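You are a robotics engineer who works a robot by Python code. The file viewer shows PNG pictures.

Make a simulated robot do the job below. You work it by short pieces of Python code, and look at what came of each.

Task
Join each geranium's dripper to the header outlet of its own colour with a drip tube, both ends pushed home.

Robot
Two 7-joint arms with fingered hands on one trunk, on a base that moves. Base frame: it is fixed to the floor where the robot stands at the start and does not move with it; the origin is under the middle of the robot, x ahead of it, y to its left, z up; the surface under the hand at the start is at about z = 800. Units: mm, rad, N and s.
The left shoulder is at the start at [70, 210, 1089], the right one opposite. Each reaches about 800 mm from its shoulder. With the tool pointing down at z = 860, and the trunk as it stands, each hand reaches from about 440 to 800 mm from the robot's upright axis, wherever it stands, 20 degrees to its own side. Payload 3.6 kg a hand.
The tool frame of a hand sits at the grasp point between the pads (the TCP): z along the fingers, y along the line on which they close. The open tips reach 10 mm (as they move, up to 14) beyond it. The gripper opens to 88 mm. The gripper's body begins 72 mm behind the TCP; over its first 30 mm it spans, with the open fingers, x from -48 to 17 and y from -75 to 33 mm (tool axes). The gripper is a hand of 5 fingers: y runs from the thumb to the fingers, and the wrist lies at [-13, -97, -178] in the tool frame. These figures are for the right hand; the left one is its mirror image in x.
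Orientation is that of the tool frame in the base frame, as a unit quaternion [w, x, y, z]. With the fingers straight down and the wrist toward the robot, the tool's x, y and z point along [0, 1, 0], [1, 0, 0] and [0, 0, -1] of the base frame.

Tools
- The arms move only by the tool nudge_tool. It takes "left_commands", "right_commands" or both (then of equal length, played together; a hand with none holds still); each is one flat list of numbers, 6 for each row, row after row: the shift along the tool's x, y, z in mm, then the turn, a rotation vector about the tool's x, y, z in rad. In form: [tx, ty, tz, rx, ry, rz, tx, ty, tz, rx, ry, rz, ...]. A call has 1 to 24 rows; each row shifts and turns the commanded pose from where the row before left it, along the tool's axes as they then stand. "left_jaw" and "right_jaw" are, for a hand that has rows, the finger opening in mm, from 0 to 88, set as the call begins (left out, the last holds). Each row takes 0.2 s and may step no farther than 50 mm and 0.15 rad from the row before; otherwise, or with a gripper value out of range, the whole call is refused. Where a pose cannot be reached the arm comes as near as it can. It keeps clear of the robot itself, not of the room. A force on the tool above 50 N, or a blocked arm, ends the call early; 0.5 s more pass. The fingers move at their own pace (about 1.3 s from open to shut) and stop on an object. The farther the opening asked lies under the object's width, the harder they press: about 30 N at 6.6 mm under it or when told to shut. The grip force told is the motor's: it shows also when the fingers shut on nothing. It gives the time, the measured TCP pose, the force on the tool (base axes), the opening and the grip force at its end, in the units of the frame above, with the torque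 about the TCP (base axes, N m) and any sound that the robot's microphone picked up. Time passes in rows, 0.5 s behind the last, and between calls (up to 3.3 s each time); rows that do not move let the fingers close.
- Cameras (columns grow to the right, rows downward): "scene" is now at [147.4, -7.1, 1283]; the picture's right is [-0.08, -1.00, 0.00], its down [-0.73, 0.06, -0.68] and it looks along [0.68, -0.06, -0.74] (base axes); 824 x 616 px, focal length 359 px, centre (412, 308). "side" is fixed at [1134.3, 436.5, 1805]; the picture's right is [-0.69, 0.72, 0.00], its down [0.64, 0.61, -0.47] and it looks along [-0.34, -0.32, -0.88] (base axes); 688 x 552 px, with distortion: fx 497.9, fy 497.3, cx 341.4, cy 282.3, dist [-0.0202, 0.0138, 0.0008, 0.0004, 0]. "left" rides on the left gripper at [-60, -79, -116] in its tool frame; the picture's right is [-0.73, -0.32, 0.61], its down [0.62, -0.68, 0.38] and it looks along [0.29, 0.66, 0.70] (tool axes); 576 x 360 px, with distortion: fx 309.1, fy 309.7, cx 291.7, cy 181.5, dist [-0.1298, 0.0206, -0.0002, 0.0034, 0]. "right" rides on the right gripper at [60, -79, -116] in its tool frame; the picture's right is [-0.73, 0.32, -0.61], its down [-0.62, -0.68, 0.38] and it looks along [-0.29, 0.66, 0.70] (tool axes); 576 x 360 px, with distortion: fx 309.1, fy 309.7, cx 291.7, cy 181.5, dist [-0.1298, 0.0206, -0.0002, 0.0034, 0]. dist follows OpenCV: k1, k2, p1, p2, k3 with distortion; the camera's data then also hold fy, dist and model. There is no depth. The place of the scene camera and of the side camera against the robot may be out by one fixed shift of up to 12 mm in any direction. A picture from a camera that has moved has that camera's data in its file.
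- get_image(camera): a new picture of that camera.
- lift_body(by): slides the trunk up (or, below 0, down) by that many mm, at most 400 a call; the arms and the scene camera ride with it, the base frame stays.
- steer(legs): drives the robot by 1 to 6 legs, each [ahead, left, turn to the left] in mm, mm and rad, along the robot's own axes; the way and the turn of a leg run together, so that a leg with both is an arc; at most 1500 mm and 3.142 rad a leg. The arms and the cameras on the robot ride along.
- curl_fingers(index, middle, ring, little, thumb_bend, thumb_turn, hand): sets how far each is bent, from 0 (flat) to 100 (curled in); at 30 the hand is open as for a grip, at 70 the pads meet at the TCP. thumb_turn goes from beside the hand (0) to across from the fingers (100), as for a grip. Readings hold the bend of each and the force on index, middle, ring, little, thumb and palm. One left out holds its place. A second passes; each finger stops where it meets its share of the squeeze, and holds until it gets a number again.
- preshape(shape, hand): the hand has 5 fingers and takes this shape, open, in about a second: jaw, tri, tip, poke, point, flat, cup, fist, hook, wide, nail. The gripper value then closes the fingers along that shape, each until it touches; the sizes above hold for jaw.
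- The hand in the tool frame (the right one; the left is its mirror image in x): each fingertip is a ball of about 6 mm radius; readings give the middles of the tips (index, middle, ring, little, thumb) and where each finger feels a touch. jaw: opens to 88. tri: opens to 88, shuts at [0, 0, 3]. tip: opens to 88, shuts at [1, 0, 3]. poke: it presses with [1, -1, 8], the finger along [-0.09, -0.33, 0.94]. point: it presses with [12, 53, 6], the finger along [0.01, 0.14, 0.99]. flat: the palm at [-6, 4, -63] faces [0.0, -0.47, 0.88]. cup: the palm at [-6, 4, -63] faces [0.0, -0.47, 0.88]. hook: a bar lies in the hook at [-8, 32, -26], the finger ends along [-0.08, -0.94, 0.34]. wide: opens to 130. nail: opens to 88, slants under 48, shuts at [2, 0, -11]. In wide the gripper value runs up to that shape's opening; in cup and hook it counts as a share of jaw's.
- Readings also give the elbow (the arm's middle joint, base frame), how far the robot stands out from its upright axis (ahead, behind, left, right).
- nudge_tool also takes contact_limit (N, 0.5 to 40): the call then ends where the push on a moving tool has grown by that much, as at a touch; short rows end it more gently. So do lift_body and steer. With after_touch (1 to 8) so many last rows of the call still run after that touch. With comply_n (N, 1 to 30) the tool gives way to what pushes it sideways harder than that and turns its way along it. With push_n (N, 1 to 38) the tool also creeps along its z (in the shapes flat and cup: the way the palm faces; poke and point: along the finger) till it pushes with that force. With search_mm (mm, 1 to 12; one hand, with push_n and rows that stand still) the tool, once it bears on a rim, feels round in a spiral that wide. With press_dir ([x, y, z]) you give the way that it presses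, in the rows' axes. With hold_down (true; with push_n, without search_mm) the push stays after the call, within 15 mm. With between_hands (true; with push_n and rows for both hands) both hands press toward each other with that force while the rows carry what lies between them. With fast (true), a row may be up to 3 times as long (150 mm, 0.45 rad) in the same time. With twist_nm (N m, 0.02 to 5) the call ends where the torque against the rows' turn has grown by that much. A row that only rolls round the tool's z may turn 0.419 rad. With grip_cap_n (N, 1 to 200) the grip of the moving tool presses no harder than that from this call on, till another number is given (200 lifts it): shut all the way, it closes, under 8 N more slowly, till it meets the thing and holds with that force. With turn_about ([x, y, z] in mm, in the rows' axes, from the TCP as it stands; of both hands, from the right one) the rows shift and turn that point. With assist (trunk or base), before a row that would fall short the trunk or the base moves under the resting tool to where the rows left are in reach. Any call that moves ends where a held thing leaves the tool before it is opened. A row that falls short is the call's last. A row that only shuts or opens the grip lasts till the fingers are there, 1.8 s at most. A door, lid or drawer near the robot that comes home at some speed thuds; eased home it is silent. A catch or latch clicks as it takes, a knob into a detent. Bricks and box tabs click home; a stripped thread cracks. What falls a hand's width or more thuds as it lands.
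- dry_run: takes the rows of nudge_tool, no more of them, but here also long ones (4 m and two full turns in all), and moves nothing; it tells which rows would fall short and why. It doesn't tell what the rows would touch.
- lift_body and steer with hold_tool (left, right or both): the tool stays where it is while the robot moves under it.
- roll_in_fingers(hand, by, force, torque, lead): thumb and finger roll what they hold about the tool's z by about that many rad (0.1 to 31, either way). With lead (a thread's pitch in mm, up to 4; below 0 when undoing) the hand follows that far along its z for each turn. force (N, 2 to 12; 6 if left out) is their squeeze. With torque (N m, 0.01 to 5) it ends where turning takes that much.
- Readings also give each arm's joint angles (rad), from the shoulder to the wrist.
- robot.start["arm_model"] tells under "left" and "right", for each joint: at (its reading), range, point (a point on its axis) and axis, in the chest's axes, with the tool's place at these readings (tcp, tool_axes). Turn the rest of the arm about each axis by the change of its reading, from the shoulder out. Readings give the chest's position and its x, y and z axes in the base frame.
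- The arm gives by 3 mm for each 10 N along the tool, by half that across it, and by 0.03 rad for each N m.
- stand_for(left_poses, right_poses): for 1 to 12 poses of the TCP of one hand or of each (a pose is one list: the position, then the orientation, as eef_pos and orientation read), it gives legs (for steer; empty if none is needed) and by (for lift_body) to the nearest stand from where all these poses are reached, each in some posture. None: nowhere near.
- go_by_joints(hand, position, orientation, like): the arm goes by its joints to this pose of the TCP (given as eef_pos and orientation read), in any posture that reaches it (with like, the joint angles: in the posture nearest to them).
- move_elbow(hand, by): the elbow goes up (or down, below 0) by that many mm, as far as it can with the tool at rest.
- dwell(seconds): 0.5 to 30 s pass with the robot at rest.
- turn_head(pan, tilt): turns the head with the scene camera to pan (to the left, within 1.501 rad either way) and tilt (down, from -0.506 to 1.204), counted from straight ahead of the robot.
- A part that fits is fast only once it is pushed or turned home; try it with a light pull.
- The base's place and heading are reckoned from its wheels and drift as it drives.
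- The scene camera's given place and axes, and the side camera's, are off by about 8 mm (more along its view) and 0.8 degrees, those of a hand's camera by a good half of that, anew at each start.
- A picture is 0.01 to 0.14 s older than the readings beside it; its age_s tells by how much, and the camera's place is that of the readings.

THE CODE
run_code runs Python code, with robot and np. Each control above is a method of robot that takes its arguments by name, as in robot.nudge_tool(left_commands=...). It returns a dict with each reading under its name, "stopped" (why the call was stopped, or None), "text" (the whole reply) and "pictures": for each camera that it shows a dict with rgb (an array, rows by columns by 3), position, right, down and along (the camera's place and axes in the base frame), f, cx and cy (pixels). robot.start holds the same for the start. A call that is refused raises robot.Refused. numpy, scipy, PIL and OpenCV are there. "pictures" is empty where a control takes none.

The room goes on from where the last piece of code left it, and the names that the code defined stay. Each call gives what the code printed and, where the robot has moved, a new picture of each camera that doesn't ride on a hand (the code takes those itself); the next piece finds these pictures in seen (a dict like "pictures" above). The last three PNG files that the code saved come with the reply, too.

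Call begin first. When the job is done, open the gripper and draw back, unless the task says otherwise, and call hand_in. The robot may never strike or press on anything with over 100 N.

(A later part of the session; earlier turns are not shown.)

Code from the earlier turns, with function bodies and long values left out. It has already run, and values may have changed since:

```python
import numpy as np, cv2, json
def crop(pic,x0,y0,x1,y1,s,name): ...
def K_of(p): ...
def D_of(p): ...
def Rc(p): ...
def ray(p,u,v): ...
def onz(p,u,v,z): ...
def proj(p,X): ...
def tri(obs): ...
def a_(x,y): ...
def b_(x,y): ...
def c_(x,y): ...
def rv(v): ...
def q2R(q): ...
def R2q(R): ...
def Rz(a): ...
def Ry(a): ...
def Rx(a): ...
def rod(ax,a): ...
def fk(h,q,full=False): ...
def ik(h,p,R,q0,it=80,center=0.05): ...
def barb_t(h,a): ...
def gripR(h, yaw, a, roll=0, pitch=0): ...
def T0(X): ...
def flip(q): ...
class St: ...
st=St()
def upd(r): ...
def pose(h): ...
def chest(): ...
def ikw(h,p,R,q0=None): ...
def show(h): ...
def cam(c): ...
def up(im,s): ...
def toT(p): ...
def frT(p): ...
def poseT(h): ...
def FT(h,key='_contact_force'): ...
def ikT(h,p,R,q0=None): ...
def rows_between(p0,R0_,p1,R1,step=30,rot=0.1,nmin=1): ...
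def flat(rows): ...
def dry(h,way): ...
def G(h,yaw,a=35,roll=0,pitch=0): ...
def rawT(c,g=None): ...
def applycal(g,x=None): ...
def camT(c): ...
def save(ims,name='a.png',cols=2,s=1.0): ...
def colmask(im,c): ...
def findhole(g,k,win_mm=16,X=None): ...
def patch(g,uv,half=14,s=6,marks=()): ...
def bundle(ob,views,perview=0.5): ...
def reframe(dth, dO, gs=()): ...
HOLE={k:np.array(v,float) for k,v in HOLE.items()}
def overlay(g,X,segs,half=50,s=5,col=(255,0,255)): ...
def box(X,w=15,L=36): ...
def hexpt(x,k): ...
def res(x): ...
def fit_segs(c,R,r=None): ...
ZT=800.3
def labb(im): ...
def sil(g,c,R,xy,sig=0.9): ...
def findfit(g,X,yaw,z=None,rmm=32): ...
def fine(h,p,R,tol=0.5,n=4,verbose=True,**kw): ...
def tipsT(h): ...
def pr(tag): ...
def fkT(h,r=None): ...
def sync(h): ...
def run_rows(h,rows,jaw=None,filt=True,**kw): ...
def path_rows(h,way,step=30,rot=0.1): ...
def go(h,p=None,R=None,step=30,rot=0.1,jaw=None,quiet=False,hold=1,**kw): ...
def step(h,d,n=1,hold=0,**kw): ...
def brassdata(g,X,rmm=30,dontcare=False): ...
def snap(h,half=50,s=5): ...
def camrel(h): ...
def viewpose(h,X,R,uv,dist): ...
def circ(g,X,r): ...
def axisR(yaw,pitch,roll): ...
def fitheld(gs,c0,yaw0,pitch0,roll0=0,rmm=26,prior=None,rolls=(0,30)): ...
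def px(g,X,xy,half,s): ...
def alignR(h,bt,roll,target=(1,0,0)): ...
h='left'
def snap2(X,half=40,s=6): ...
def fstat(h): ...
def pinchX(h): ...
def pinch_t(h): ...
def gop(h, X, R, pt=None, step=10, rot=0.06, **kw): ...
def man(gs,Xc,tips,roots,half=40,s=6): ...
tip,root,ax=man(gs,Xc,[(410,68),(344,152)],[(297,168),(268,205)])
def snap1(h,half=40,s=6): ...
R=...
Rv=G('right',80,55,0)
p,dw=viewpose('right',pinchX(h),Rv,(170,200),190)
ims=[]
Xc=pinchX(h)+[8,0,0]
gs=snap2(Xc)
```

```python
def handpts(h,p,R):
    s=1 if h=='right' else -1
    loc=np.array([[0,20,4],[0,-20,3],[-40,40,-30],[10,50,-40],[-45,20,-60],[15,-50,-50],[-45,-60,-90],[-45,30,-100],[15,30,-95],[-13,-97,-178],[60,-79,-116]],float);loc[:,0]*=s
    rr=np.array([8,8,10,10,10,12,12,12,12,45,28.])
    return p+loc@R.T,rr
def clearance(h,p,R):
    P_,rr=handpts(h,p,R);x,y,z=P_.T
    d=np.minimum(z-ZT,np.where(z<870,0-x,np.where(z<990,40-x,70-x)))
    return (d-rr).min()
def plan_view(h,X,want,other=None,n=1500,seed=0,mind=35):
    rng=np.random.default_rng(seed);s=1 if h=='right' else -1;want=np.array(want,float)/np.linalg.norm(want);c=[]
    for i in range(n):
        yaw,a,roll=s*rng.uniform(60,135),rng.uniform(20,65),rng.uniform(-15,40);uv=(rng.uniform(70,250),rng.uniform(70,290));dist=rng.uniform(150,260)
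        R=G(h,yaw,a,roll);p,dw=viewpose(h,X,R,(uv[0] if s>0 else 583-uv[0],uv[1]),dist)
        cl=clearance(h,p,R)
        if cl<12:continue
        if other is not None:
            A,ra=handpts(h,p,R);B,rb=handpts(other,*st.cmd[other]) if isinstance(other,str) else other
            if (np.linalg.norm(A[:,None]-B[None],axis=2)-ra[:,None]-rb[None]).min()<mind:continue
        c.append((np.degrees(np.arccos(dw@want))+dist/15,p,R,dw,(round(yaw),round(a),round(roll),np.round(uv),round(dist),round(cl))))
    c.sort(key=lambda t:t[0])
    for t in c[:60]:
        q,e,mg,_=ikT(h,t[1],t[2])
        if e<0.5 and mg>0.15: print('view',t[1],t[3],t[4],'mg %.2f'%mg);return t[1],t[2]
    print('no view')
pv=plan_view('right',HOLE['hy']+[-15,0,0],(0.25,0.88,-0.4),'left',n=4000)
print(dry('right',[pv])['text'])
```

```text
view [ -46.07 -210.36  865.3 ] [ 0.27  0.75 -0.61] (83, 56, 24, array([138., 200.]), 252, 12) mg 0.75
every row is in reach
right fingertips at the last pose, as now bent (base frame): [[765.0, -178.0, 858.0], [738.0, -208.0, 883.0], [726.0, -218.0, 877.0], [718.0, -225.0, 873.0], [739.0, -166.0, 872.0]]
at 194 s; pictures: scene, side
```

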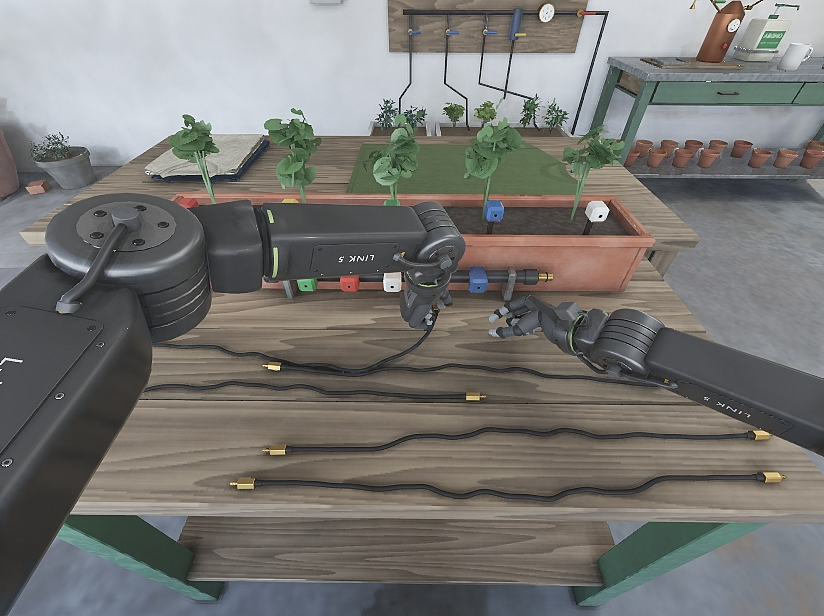

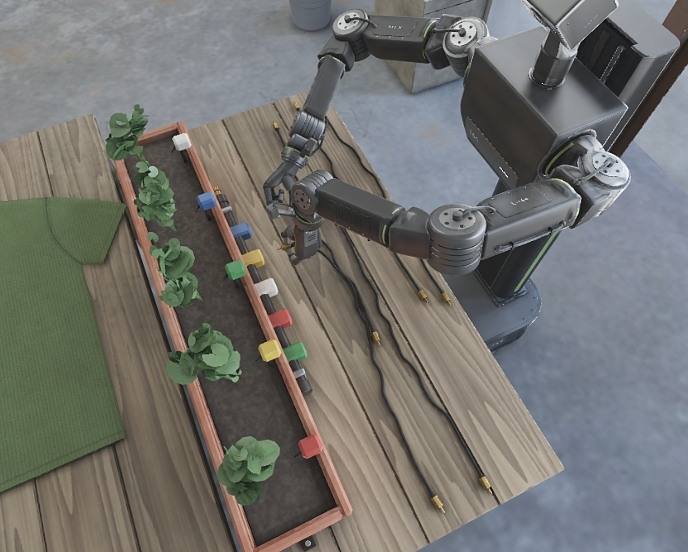

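```python
go('right',*pv,contact_limit=5)
gop(h,[-42,-77,846],None);fstat(h)
ims=[];Xc=pinchX(h)+[18,0,0];gs=snap2(Xc,50,6);save(ims,'a.png',cols=2);print(Xc)
```

```text
right at [ -48.57 -210.61  865.7 ] err [-2.51 -0.25  0.4 ] 0.005 F [ 0.36  0.46 -0.3 ] open 19.1 grip 0.0
open 5.4 grip 9.4 ff [8.9, 0.0, 8.8] tips [[-4.1, 7.4, -10.0], [7.0, -2.0, -48.5], [-3.4, -12.7, -11.2]] touch [[-3.1, 3.5, -11.1], None, [-3.2, -8.3, -10.1]] F [ 0.89 -0.62 -0.9 ] pos [-41.87 -81.27 833.  ]
[-23.57 -76.6  843.56]
at 202 s; pictures: scene, side, a.png
```

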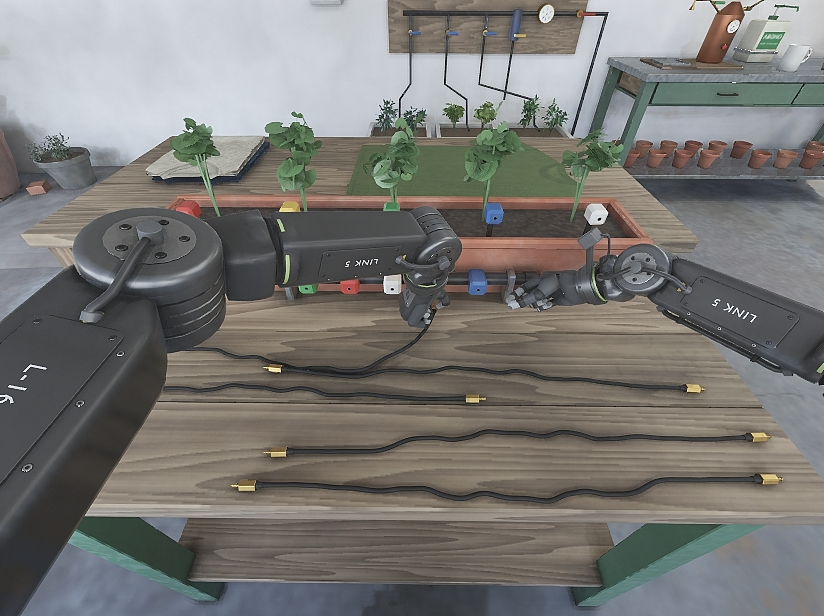

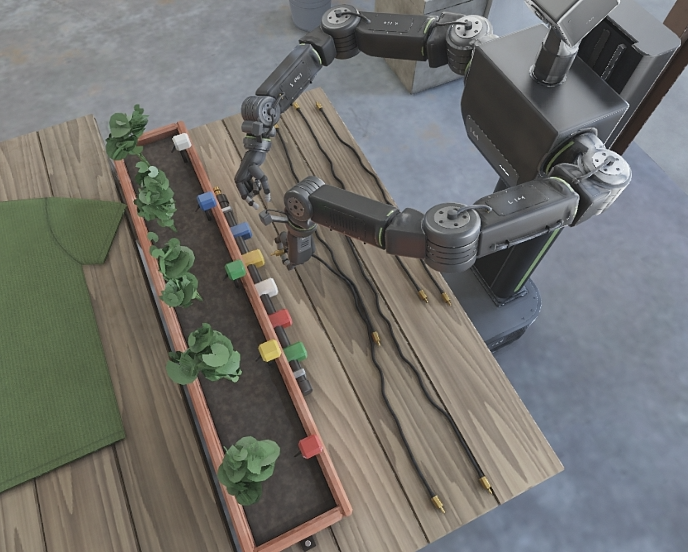

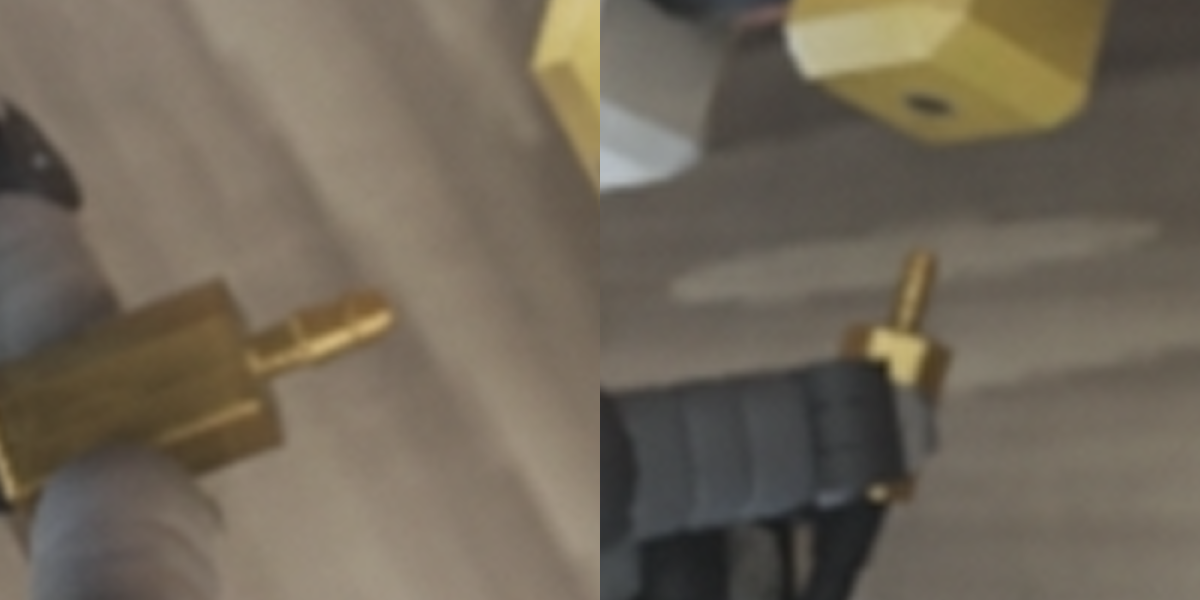

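```python
def anchor(g,k,uv=None,win=4):
    if uv is None:
        f=findhole(g,k,win)
        if f is None: print('no hole',g['name']);return g
        uv=f[0]
    o,d=ray(g,*uv);e=(HOLE[k]-o)-d*((HOLE[k]-o)@d);g=dict(g);g['position']=g['position']+e;g['shift']=e;return g
ga=[anchor(g,'hy') for g in gs];print([g.get('shift') for g in ga])
def man2(gs,ga,Xc,tips,roots,half=50,s=6):
    tip,e1=tri([(a,*px(g,Xc,t,half,s)) for g,a,t in zip(gs,ga,tips)]);root,e2=tri([(a,*px(g,Xc,t,half,s)) for g,a,t in zip(gs,ga,roots)])
    ax=tip-root;L=np.linalg.norm(ax);ax/=L
    print('tip',tip,e1,'root',root,e2,'len %.1f'%L,'yaw %.1f pitch %.1f'%(np.degrees(np.arctan2(ax[1],ax[0])),np.degrees(np.arcsin(ax[2]))));return tip,root,ax
tip,root,ax=man2(gs,ga,Xc,[(392,305),(322,252)],[(248,364),(301,345)])
print(pinchX(h),root-12.5*ax,(tip-pinchX(h))/np.linalg.norm(tip-pinchX(h)),np.linalg.norm(tip-pinchX(h)),ax)
save([patch(g,proj(g,HOLE['hy']),20,8,[(proj(a,HOLE['hy']),(255,0,255))]) for g,a in zip(gs,ga)],'a.png')
```

```text
no hole left
[None, array([-0.37,  0.49,  0.39])]
tip [-17.93 -79.91 845.42] [0.29 0.29] root [-29.71 -78.78 844.23] [0.45 0.45] len 11.9 yaw -5.5 pitch 5.8
[-41.57 -76.6  843.56] [-42.09 -77.6  842.97] [ 0.99 -0.14  0.08] 23.946230315577807 [ 0.99 -0.09  0.1 ]
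at 202 s; pictures: a.png
```

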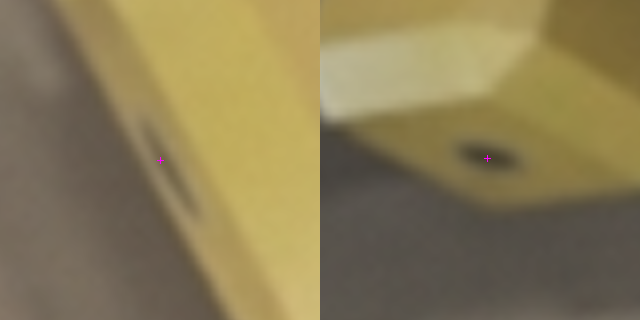

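```python
ga[0]=anchor(gs[0],'hy',px(gs[0],HOLE['hy'],(169,168),20,8));print(ga[0]['shift'])
tip,root,ax=man2(gs,ga,Xc,[(392,305),(322,252)],[(248,364),(301,345)])
def rot_to(a,b):
    a=np.array(a,float)/np.linalg.norm(a);b=np.array(b,float)/np.linalg.norm(b);w=np.cross(a,b);n=np.linalg.norm(w)
    return np.eye(3) if n<1e-9 else rv(w/n*np.arctan2(n,a@b))
def settip(h,tip,ax):
    p,R=st.cmd[h];st.tt=R.T@(tip-p);st.bt=R.T@ax
settip(h,tip,ax)
R=rot_to(ax,[1,0,0])@st.cmd[h][1];print(ikT(h,HOLE['hy']+[12,0,0]-R@st.tt,R)[:3],R@st.rel[h][0])
gop(h,HOLE['hy']+[-5,0,0],R,pt=st.tt,step=4,rot=0.03);fstat(h)
def look(k,half=40,s=7,dx=-8):
    global gs,Xc
    Xc=HOLE[k]+[dx,0,0];gs=[camT('left'),camT('right')]
    save([patch(g,proj(g,Xc),half,s) for g in gs],'a.png');st.hs=(half,s)
look('hy')
```

```text
[-0.2   0.59 -0.09]
tip [-17.95 -79.41 845.05] [0.1 0.1] root [-29.76 -78.28 843.86] [0.26 0.26] len 11.9 yaw -5.5 pitch 5.7
(array([ 1.7 , -0.15, -2.14,  0.72, -1.16,  1.22, -0.51]), np.float64(5.131907611875146e-13), np.float64(0.19762939957905656)) [ 39.62  19.63 147.71]
open 5.3 grip 8.6 ff [9.0, 0.0, 9.3] tips [[-4.1, 7.4, -10.0], [7.0, -2.0, -48.5], [-1.8, -11.4, -10.5]] touch [[-3.3, 3.7, -10.4], None, [-2.6, -8.9, -9.7]] F [-0.24  0.34  0.7 ] pos [-30.49 -85.07 842.7 ]
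at 204 s; pictures: scene, side, a.png
```

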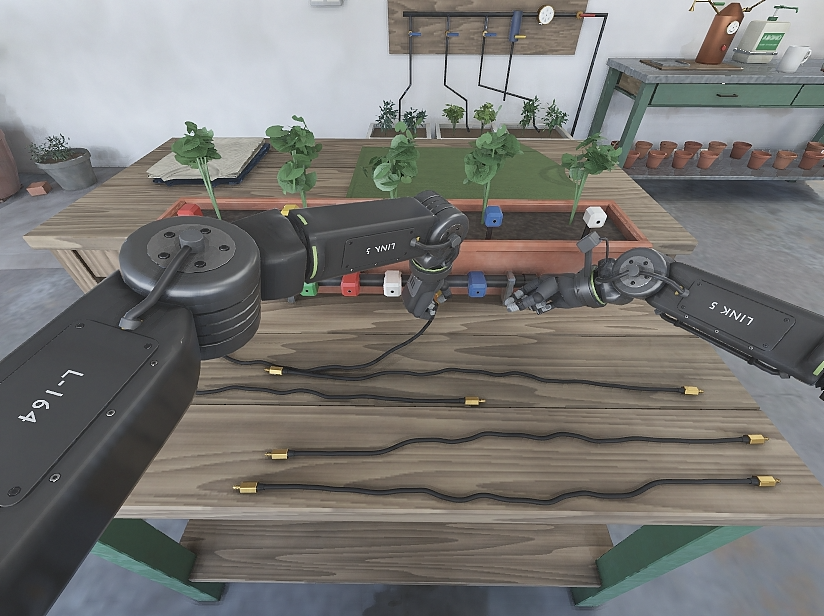

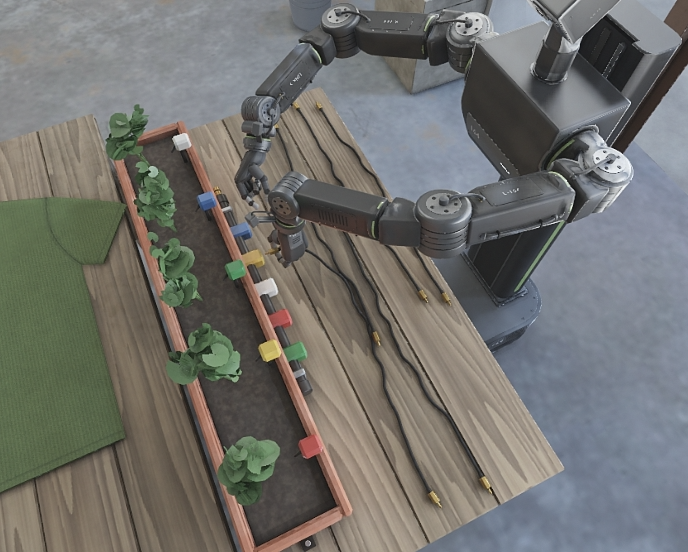

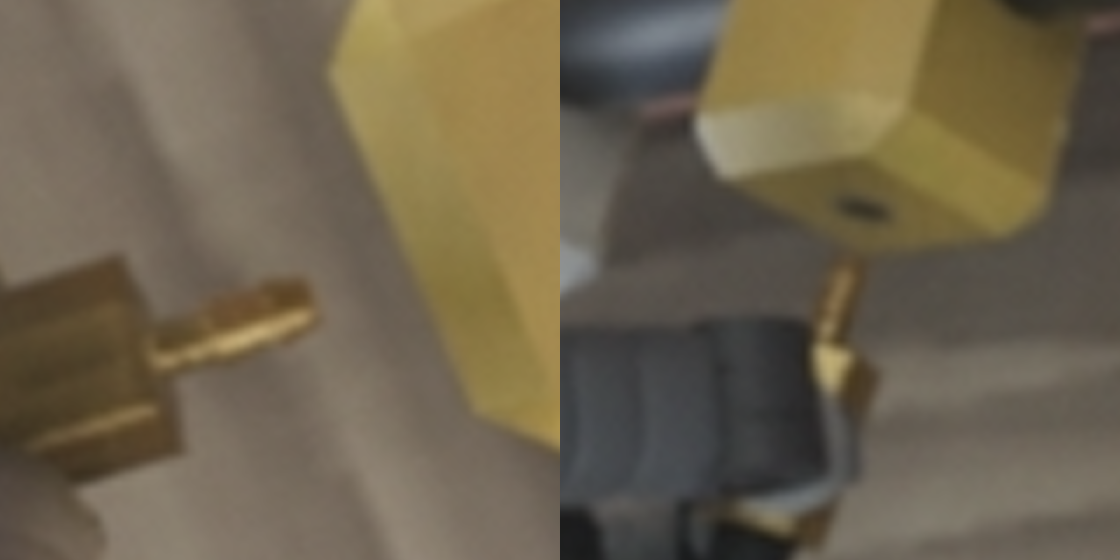

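```python
def anchorX(g,X,uv):
    o,d=ray(g,*uv);e=(X-o)-d*((X-o)@d);g=dict(g);g['position']=g['position']+e;g['shift']=e;return g
A=[onz(gs[0],*px(gs[0],Xc,q,40,7),850.4+11.5) for q in[(333,72),(478,412)]];print(A)
ga=[anchorX(gs[0],HOLE['hy']+[0,0,11.5],proj(gs[0],(A[0]+A[1])/2)),anchor(gs[1],'hy')];print([g['shift'] for g in ga])
tip,root,ax=man2(gs,ga,Xc,[(316,299),(290,258)],[(150,355),(268,352)],40,7)
```

```text
[array([  1.21, -68.63, 861.9 ]), array([  1.14, -90.55, 861.9 ])]
no hole right
Traceback (most recent call last):
  File "code42", line 5, in <module>
    ga=[anchorX(gs[0],HOLE['hy']+[0,0,11.5],proj(gs[0],(A[0]+A[1])/2)),anchor(gs[1],'hy')];print([g['shift'] for g in ga])
                                                                                                  ~^^^^^^^^^
KeyError: 'shift'
at 204 s; pictures: none, as the robot has not moved
```

```python
ga=[anchorX(gs[0],HOLE['hy']+[0,0,11.5],proj(gs[0],(A[0]+A[1])/2)),anchor(gs[1],'hy',px(gs[1],Xc,(303,209),40,7))];print([g['shift'] for g in ga])
tip,root,ax=man2(gs,ga,Xc,[(316,299),(290,258)],[(150,355),(268,352)],40,7)
```

```text
[array([-1.17, -0.4 ,  0.11]), array([-0.51,  0.45,  0.27])]
tip [ -7.1  -82.3  852.41] [0.21 0.21] root [-18.14 -81.85 852.07] [0.69 0.69] len 11.1 yaw -2.3 pitch 1.8
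at 204 s; pictures: none, as the robot has not moved
```

```python
step(h,[4.5,2.3,-2.0],n=2,hold=2);fstat(h);look('hy',30,9,-5)
```

```text
open 5.3 grip 7.9 ff [8.9, 0.0, 9.5] tips [[-4.1, 7.4, -10.0], [7.0, -2.0, -48.5], [-1.8, -11.4, -10.5]] touch [[-2.7, 3.7, -10.7], None, [-2.6, -8.1, -10.1]] F [-0.54 -0.54 -0.5 ] pos [-25.05 -83.04 840.4 ]
at 205 s; pictures: scene, side, a.png
```

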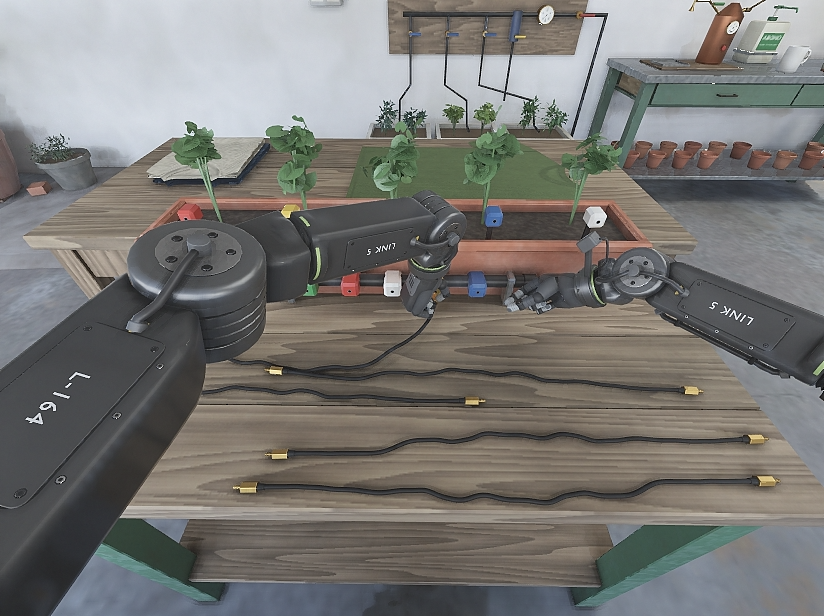

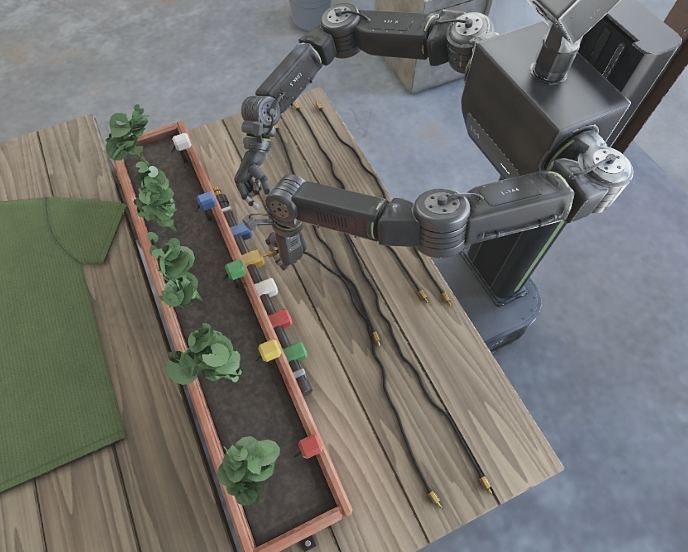

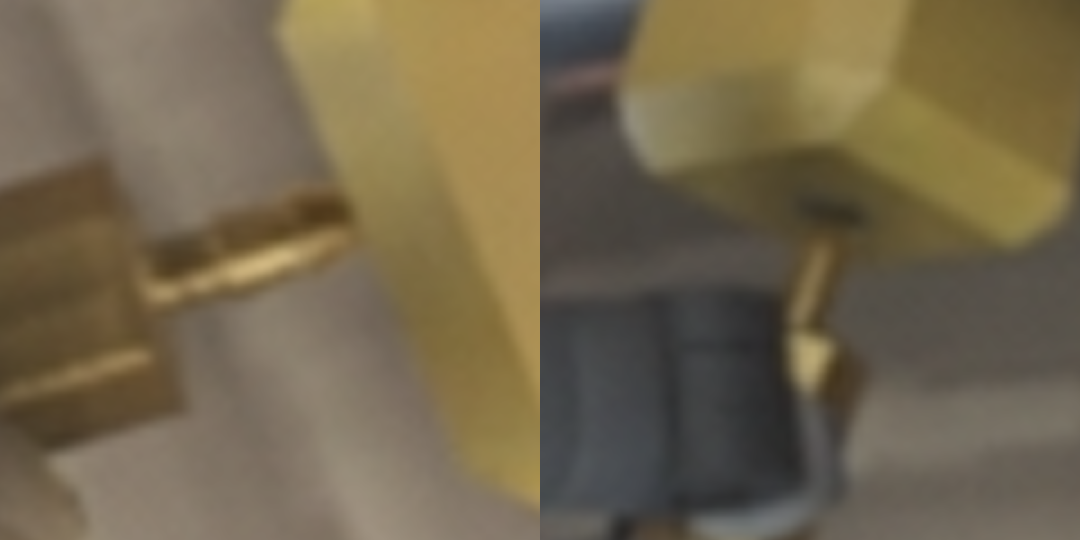

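```python
step(h,[0,-0.4,0.3],hold=1)
def Fm(h):
    return Rz(-st.th)@np.array(st.r.get(h+'_mean force',st.r[h+'_contact_force']))
def feed(h,n,d=1.0,fmax=6,log=True):
    for i in range(n):
        r=step(h,[d,0,0],hold=3,filt=False);F=Fm(h)
        if log:print(i,'cmd',st.cmd[h][0],'pos',poseT(h)[0],'F',F,'tips',[r[h+'_fingertips'][j] for j in(0,4)],'ff',[r[h+'_finger forces'][j] for j in(0,4)])
        if r['stopped'] or abs(F[0])>fmax:break
    return F
feed(h,12,1.2,fmax=4);look('hy',30,9,-5)
```

```text
0 cmd [-24.12 -82.9  840.84] pos [-24.59 -83.39 840.8 ] F [ 0.16 -0.17 -0.4 ] tips [[-4.1, 7.4, -10.0], [-1.8, -11.4, -10.5]] ff [9.0, 9.3]
1 cmd [-22.92 -82.9  840.84] pos [-22.85 -81.52 842.  ] F [ 0.17 -0.14 -0.24] tips [[-4.1, 7.4, -10.0], [-1.8, -11.4, -10.5]] ff [8.5, 8.9]
2 cmd [-21.72 -82.9  840.84] pos [-22.26 -81.4  841.6 ] F [-1.51  0.18 -0.88] tips [[-4.1, 7.4, -10.0], [-0.7, -11.4, -10.7]] ff [8.7, 9.5]
3 cmd [-20.52 -82.9  840.84] pos [-20.67 -82.17 840.7 ] F [-2.72  0.48 -1.17] tips [[-4.1, 7.4, -10.0], [-0.7, -11.4, -10.7]] ff [8.8, 9.3]
4 cmd [-19.32 -82.9  840.84] pos [-20.52 -82.   840.9 ] F [-3.7   0.31 -0.61] tips [[-4.1, 7.4, -10.0], [-0.7, -11.4, -10.7]] ff [8.9, 9.1]
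5 cmd [-18.12 -82.9  840.84] pos [-19.77 -81.17 842.9 ] F [-4.41  0.35 -1.3 ] tips [[-4.1, 7.4, -10.0], [-0.7, -11.4, -10.7]] ff [9.0, 9.6]
at 212 s; pictures: scene, side, a.png
```

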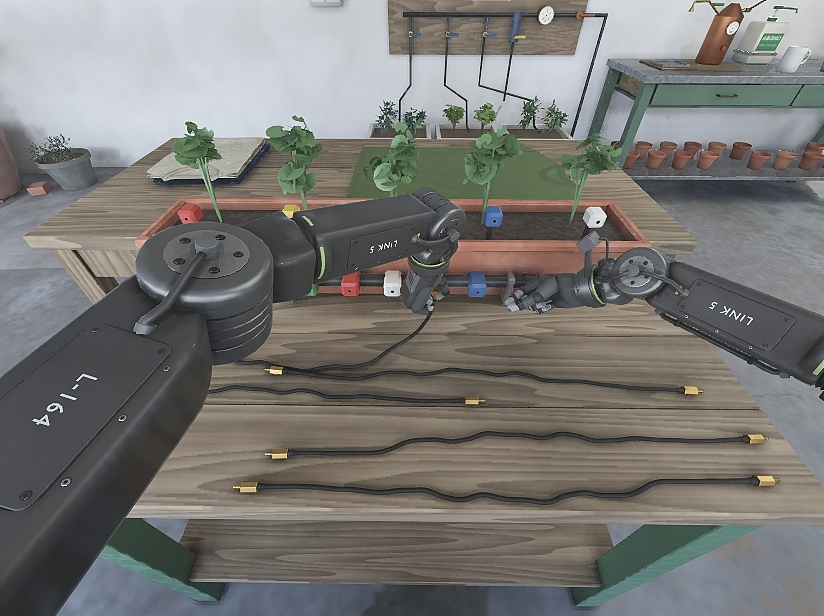

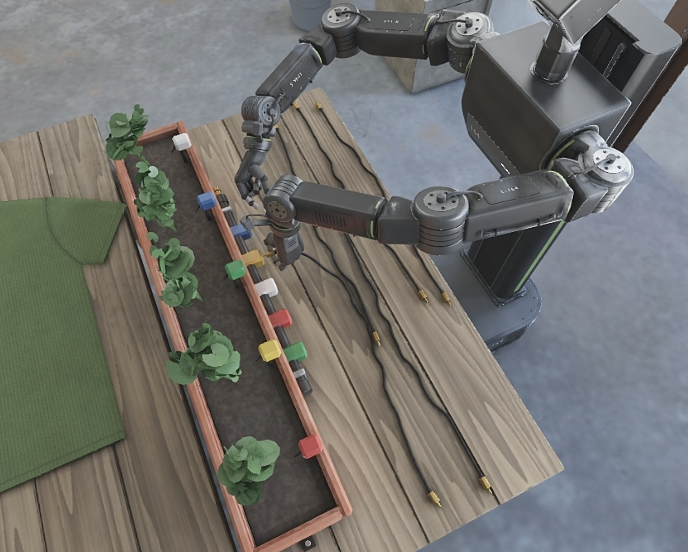

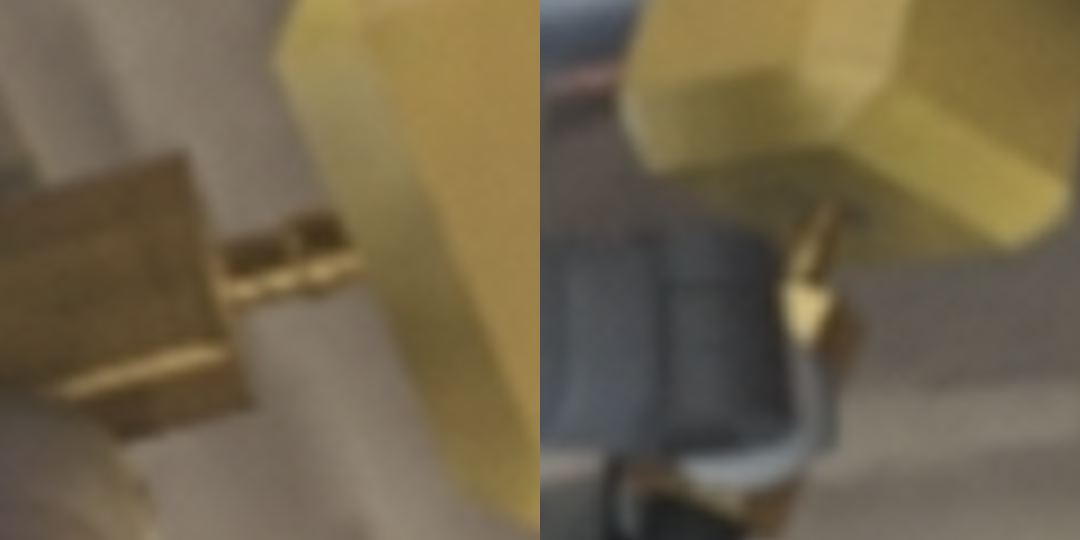

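```python
A=[onz(gs[0],*px(gs[0],Xc,q,30,9),850.4+11.5) for q in[(275,62),(468,500)]];print(A)
ga=[anchorX(gs[0],HOLE['hy']+[0,0,11.5],proj(gs[0],(A[0]+A[1])/2)),anchorX(gs[1],HOLE['hy'],px(gs[1],Xc,(290,213),30,9))];print([g['shift'] for g in ga])
print(tri([(a,*px(g,Xc,t,30,9)) for g,a,t in zip(gs,ga,[(220,280),(266,292)])]),pinchX(h))
def ideal(k,depth): 
    c=HOLE[k]+[depth-22,0,0];return [np.array([HOLE[k]+[-40,0,0],HOLE[k]]),HOLE[k]+2.5*np.c_[np.zeros(13),np.cos(np.linspace(0,6.283,13)),np.sin(np.linspace(0,6.283,13))]]
save([overlay(a,Xc,ideal('hy',2),45,7) for a in ga],'a.png')
```

```text
[array([  1.08, -69.72, 861.9 ]), array([  1.43, -92.05, 861.9 ])]
[array([-1.25,  0.9 ,  0.06]), array([-0.37,  0.37,  0.24])]
(array([ -8.05, -79.04, 850.45]), array([0.9, 0.9])) [-20.19 -76.49 852.64]
at 212 s; pictures: a.png
```

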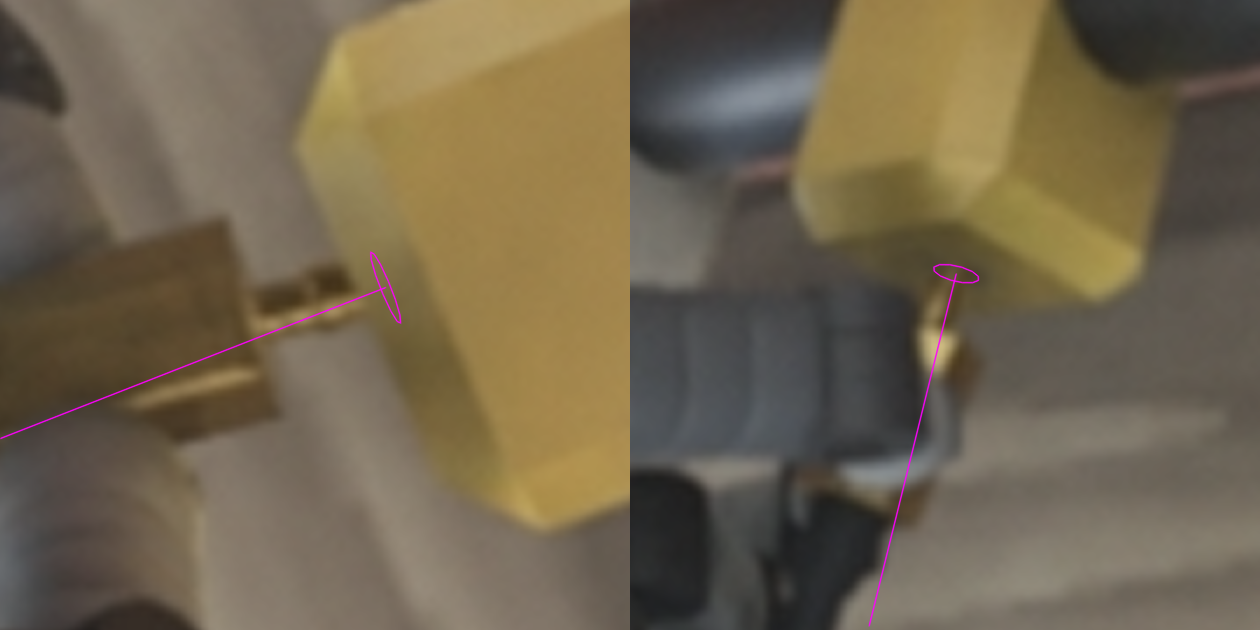

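```python
for i in range(3):
    step(h,[0,-0.9,-0.55],hold=3,filt=False);print(Fm(h),pinchX(h))
feed(h,10,1.2,fmax=8.5)
def look2(k,half=45,s=6,dx=-8):
    global gs,Xc
    Xc=HOLE[k]+[dx,0,0];gs=[camT('left'),camT('right')];save([overlay(g,Xc,ideal(k,0),half,s) for g in gs],'a.png')
look2('hy')
```

```text
[-5.03  1.39 -1.4 ] [-20.27 -77.92 851.24]
[-5.48  2.19 -0.87] [-19.63 -79.97 851.27]
[-5.01  2.34 -0.54] [-19.74 -79.69 849.87]
0 cmd [-16.92 -85.6  839.19] pos [-19.05 -85.19 840.1 ] F [-5.68  2.4  -1.22] tips [[-4.2, 8.1, -10.4], [-0.6, -10.8, -11.1]] ff [10.2, 7.9]
1 cmd [-15.72 -85.6  839.19] pos [-18.12 -85.36 840.5 ] F [-5.51  2.02 -0.83] tips [[-4.2, 8.1, -10.4], [-0.7, -11.0, -11.6]] ff [10.4, 7.9]
2 cmd [-14.52 -85.6  839.19] pos [-16.14 -86.3  841.3 ] F [-7.01  2.1  -0.93] tips [[-4.2, 8.1, -10.4], [-0.7, -11.0, -11.6]] ff [10.3, 8.0]
3 cmd [-13.32 -85.6  839.19] pos [-16.7  -86.52 841.  ] F [-7.65  2.4  -1.15] tips [[-4.2, 8.1, -10.4], [-0.7, -11.0, -11.6]] ff [10.4, 7.8]
4 cmd [-12.12 -85.6  839.19] pos [-15.19 -86.25 840.4 ] F [-8.02  2.15 -1.06] tips [[-4.2, 8.1, -10.4], [-0.7, -11.0, -11.6]] ff [10.5, 7.9]
5 cmd [-10.92 -85.6  839.19] pos [-12.31 -85.65 840.5 ] F [-8.53  1.87 -1.07] tips [[-4.2, 8.1, -10.4], [-0.3, -11.1, -12.5]] ff [10.3, 7.9]
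at 220 s; pictures: scene, side, a.png
```

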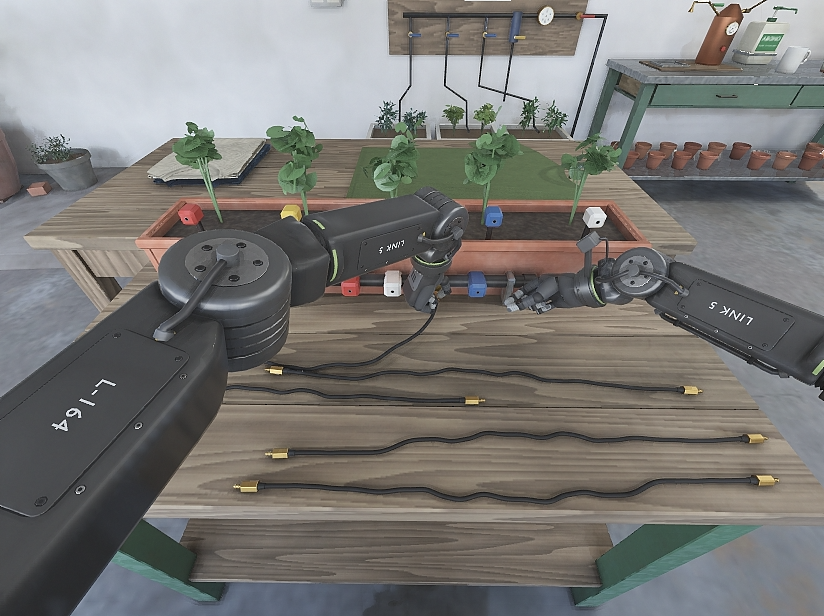

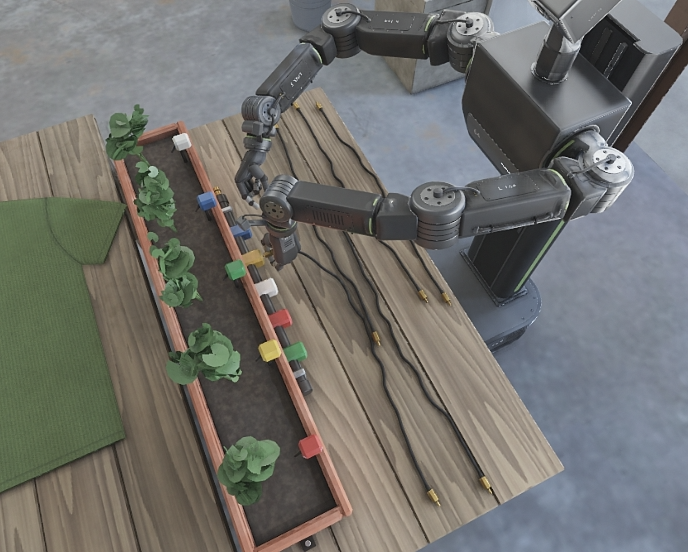

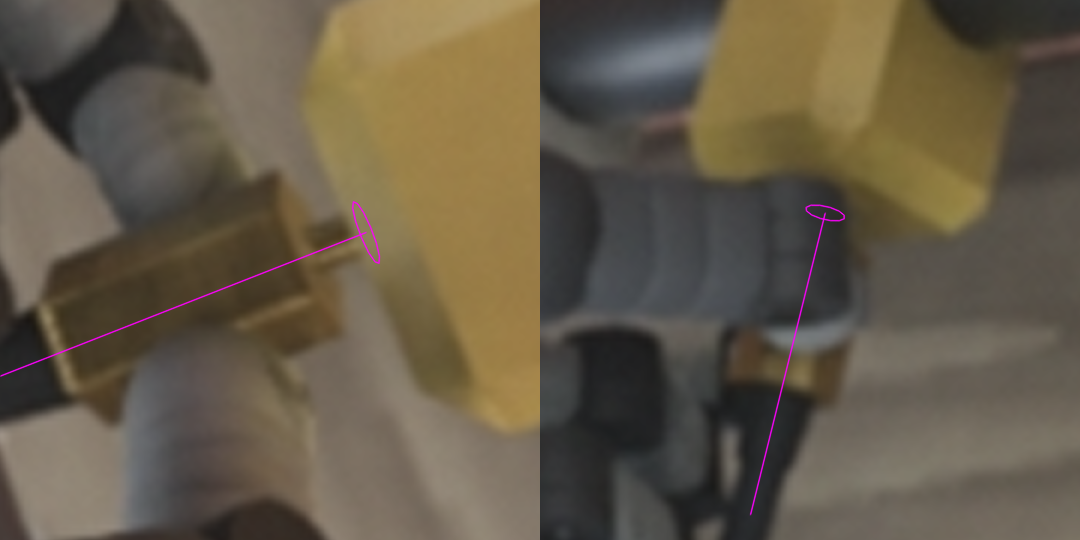

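```python
step(h,[0,1.3,-0.5],hold=3,filt=False,jaw=0,grip_cap_n=20);fstat(h);print(Fm(h))
feed(h,6,1.2,fmax=16)
look2('hy')
```

```text
open 5.4 grip 19.8 ff [19.1, 0.0, 18.3] tips [[-2.4, 7.8, -9.7], [7.0, -2.0, -48.5], [0.0, -9.7, -12.3]] touch [[-2.6, 5.1, -10.1], None, [-0.4, -8.0, -12.5]] F [-5.9   0.26 -1.  ] pos [-12.53 -85.09 840.8 ]
[-5.89  0.97 -0.84]
0 cmd [ -9.72 -84.3  838.69] pos [-11.47 -84.78 840.5 ] F [-7.76  0.58 -0.23] tips [[-2.4, 7.8, -9.7], [0.0, -9.7, -12.3]] ff [18.8, 18.8]
1 cmd [ -8.52 -84.3  838.69] pos [-11.17 -84.45 840.8 ] F [-9.53  0.38 -1.34] tips [[-2.4, 7.8, -9.7], [0.4, -10.1, -11.9]] ff [18.7, 18.8]
2 cmd [ -7.32 -84.3  838.69] pos [-11.86 -84.61 840.5 ] F [-11.1    1.58  -1.32] tips [[-2.4, 7.8, -9.7], [0.4, -10.1, -11.9]] ff [19.5, 18.4]
3 cmd [ -6.12 -84.3  838.69] pos [-11.01 -84.6  839.4 ] F [-12.8    1.15  -0.59] tips [[-2.8, 7.7, -10.9], [0.4, -10.1, -11.9]] ff [19.7, 19.3]
4 cmd [ -4.92 -84.3  838.69] pos [-10.86 -84.43 839.6 ] F [-13.88   0.38  -1.3 ] tips [[-2.8, 7.7, -10.9], [0.4, -10.1, -11.9]] ff [19.4, 19.8]
5 cmd [ -3.72 -84.3  838.69] pos [ -9.17 -85.17 841.3 ] F [-15.35   1.56  -1.36] tips [[-2.8, 7.7, -10.9], [0.2, -10.1, -12.0]] ff [20.0, 18.3]
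at 226 s; pictures: scene, side, a.png
```

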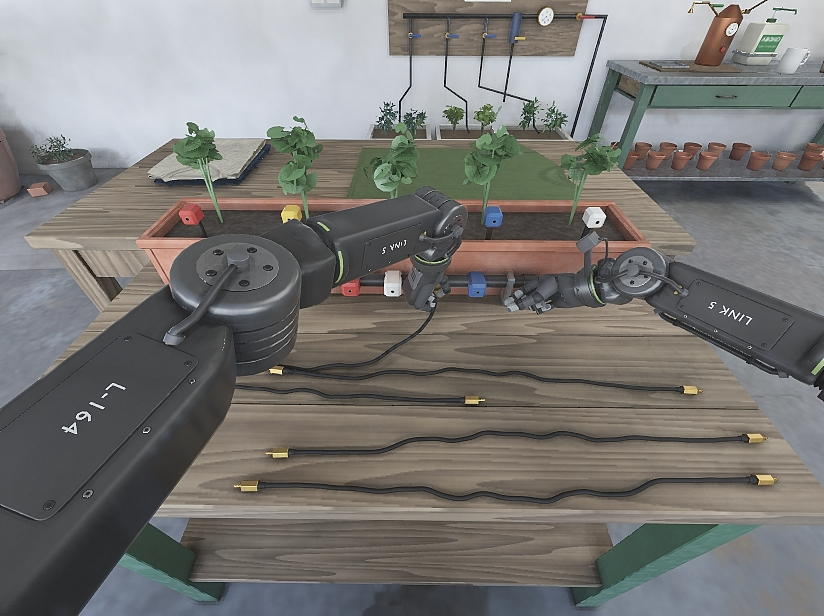

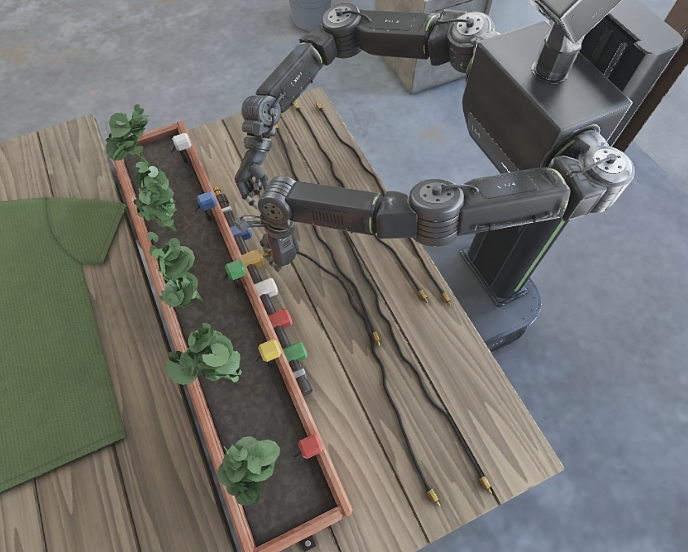

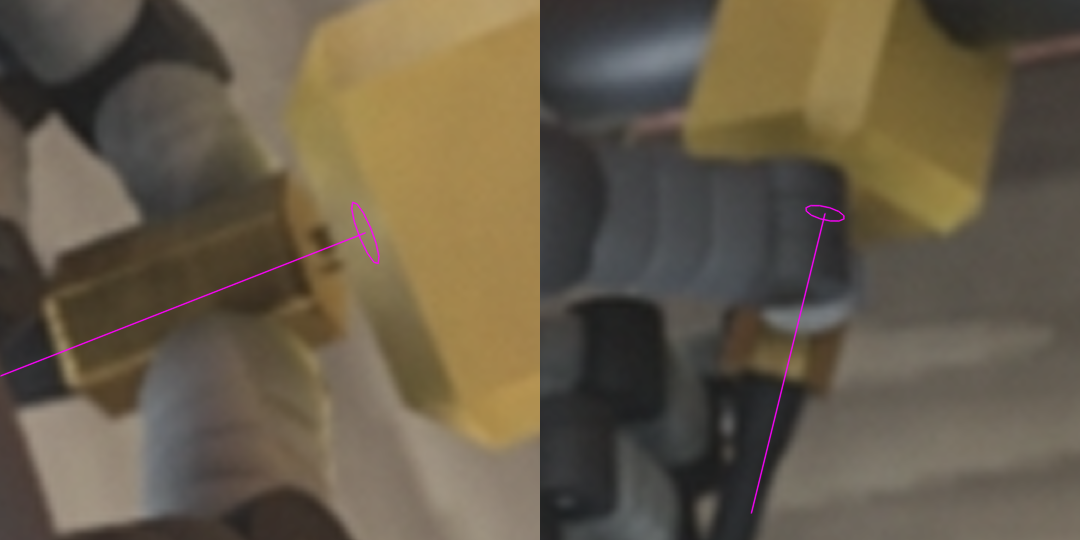

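```python
step(h,[0,0.4,-0.4],hold=3,filt=False,jaw=0,grip_cap_n=30);fstat(h);print(Fm(h))
feed(h,7,1.2,fmax=23)
look2('hy');print(st.r['text'][:400])
```

```text
open 5.5 grip 30.1 ff [27.1, 0.1, 27.5] tips [[-2.7, 7.1, -11.4], [7.0, -2.0, -48.5], [0.2, -10.1, -12.0]] touch [[-3.3, 5.3, -10.8], None, [-1.3, -6.7, -12.0]] F [-13.48   0.39  -0.8 ] pos [ -9.21 -85.61 840.8 ]
[-14.06   0.85  -0.73]
  > heard: snap
0 cmd [ -2.52 -83.9  838.29] pos [ -7.18 -84.49 839.8 ] F [-11.69   0.14  -0.52] tips [[-2.7, 7.1, -11.4], [-1.9, -10.2, -12.3]] ff [27.6, 28.2]
1 cmd [ -1.32 -83.9  838.29] pos [ -6.3  -85.65 840.1 ] F [-11.9   -1.16   0.7 ] tips [[-2.7, 7.1, -11.4], [-1.9, -10.2, -12.3]] ff [27.3, 29.9]
2 cmd [ -0.12 -83.9  838.29] pos [ -5.91 -85.82 840.3 ] F [-13.84  -1.35  -0.64] tips [[-2.7, 7.1, -11.4], [-1.9, -10.2, -12.3]] ff [27.4, 29.9]
3 cmd [  1.08 -83.9  838.29] pos [ -3.68 -86.55 839.4 ] F [-16.38   0.2   -1.18] tips [[-2.9, 8.9, -11.5], [2.3, -9.5, -12.8]] ff [29.1, 29.3]
4 cmd [  2.28 -83.9  838.29] pos [ -3.33 -86.63 839.8 ] F [-18.43   0.96  -1.75] tips [[-2.9, 7.9, -10.6], [2.3, -9.5, -12.8]] ff [34.4, 28.4]
5 cmd [  3.48 -83.9  838.29] pos [ -3.16 -86.78 839.7 ] F [-22.75   2.6   -0.55] tips [[-2.9, 7.9, -10.6], [2.3, -9.5, -12.8]] ff [40.0, 28.2]
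6 cmd [  4.68 -83.9  838.29] pos [ -3.16 -86.78 839.7 ] F [-24.58   1.51   0.03] tips [[-2.9, 7.9, -10.6], [2.3, -9.5, -12.8]] ff [40.0, 28.7]
time: 233.4
left_eef_pos: [839.6, -78.1, 839.7]
left_orientation: [0.058, 0.063, 0.944, -0.32]
left_contact_force: [-23.0, 10.4, 0.3]
left_mean force: [-22.32, 10.41, 0.03]
left_moment: [-0.05, -0.08, 0.3]
left_opening: 3.8
left_finger_force: 30.1
left_shape: nail
left_bend: [74.0, 100.0, 100.0, 100.0, 50.0, 100.0]
left_finger forces: [40.0, 0.0, 0.1, 0.0, 28.7, 0.0]
left_fingertips: [[-2.9, 7.9,
at 233 s; pictures: scene, side, a.png
```

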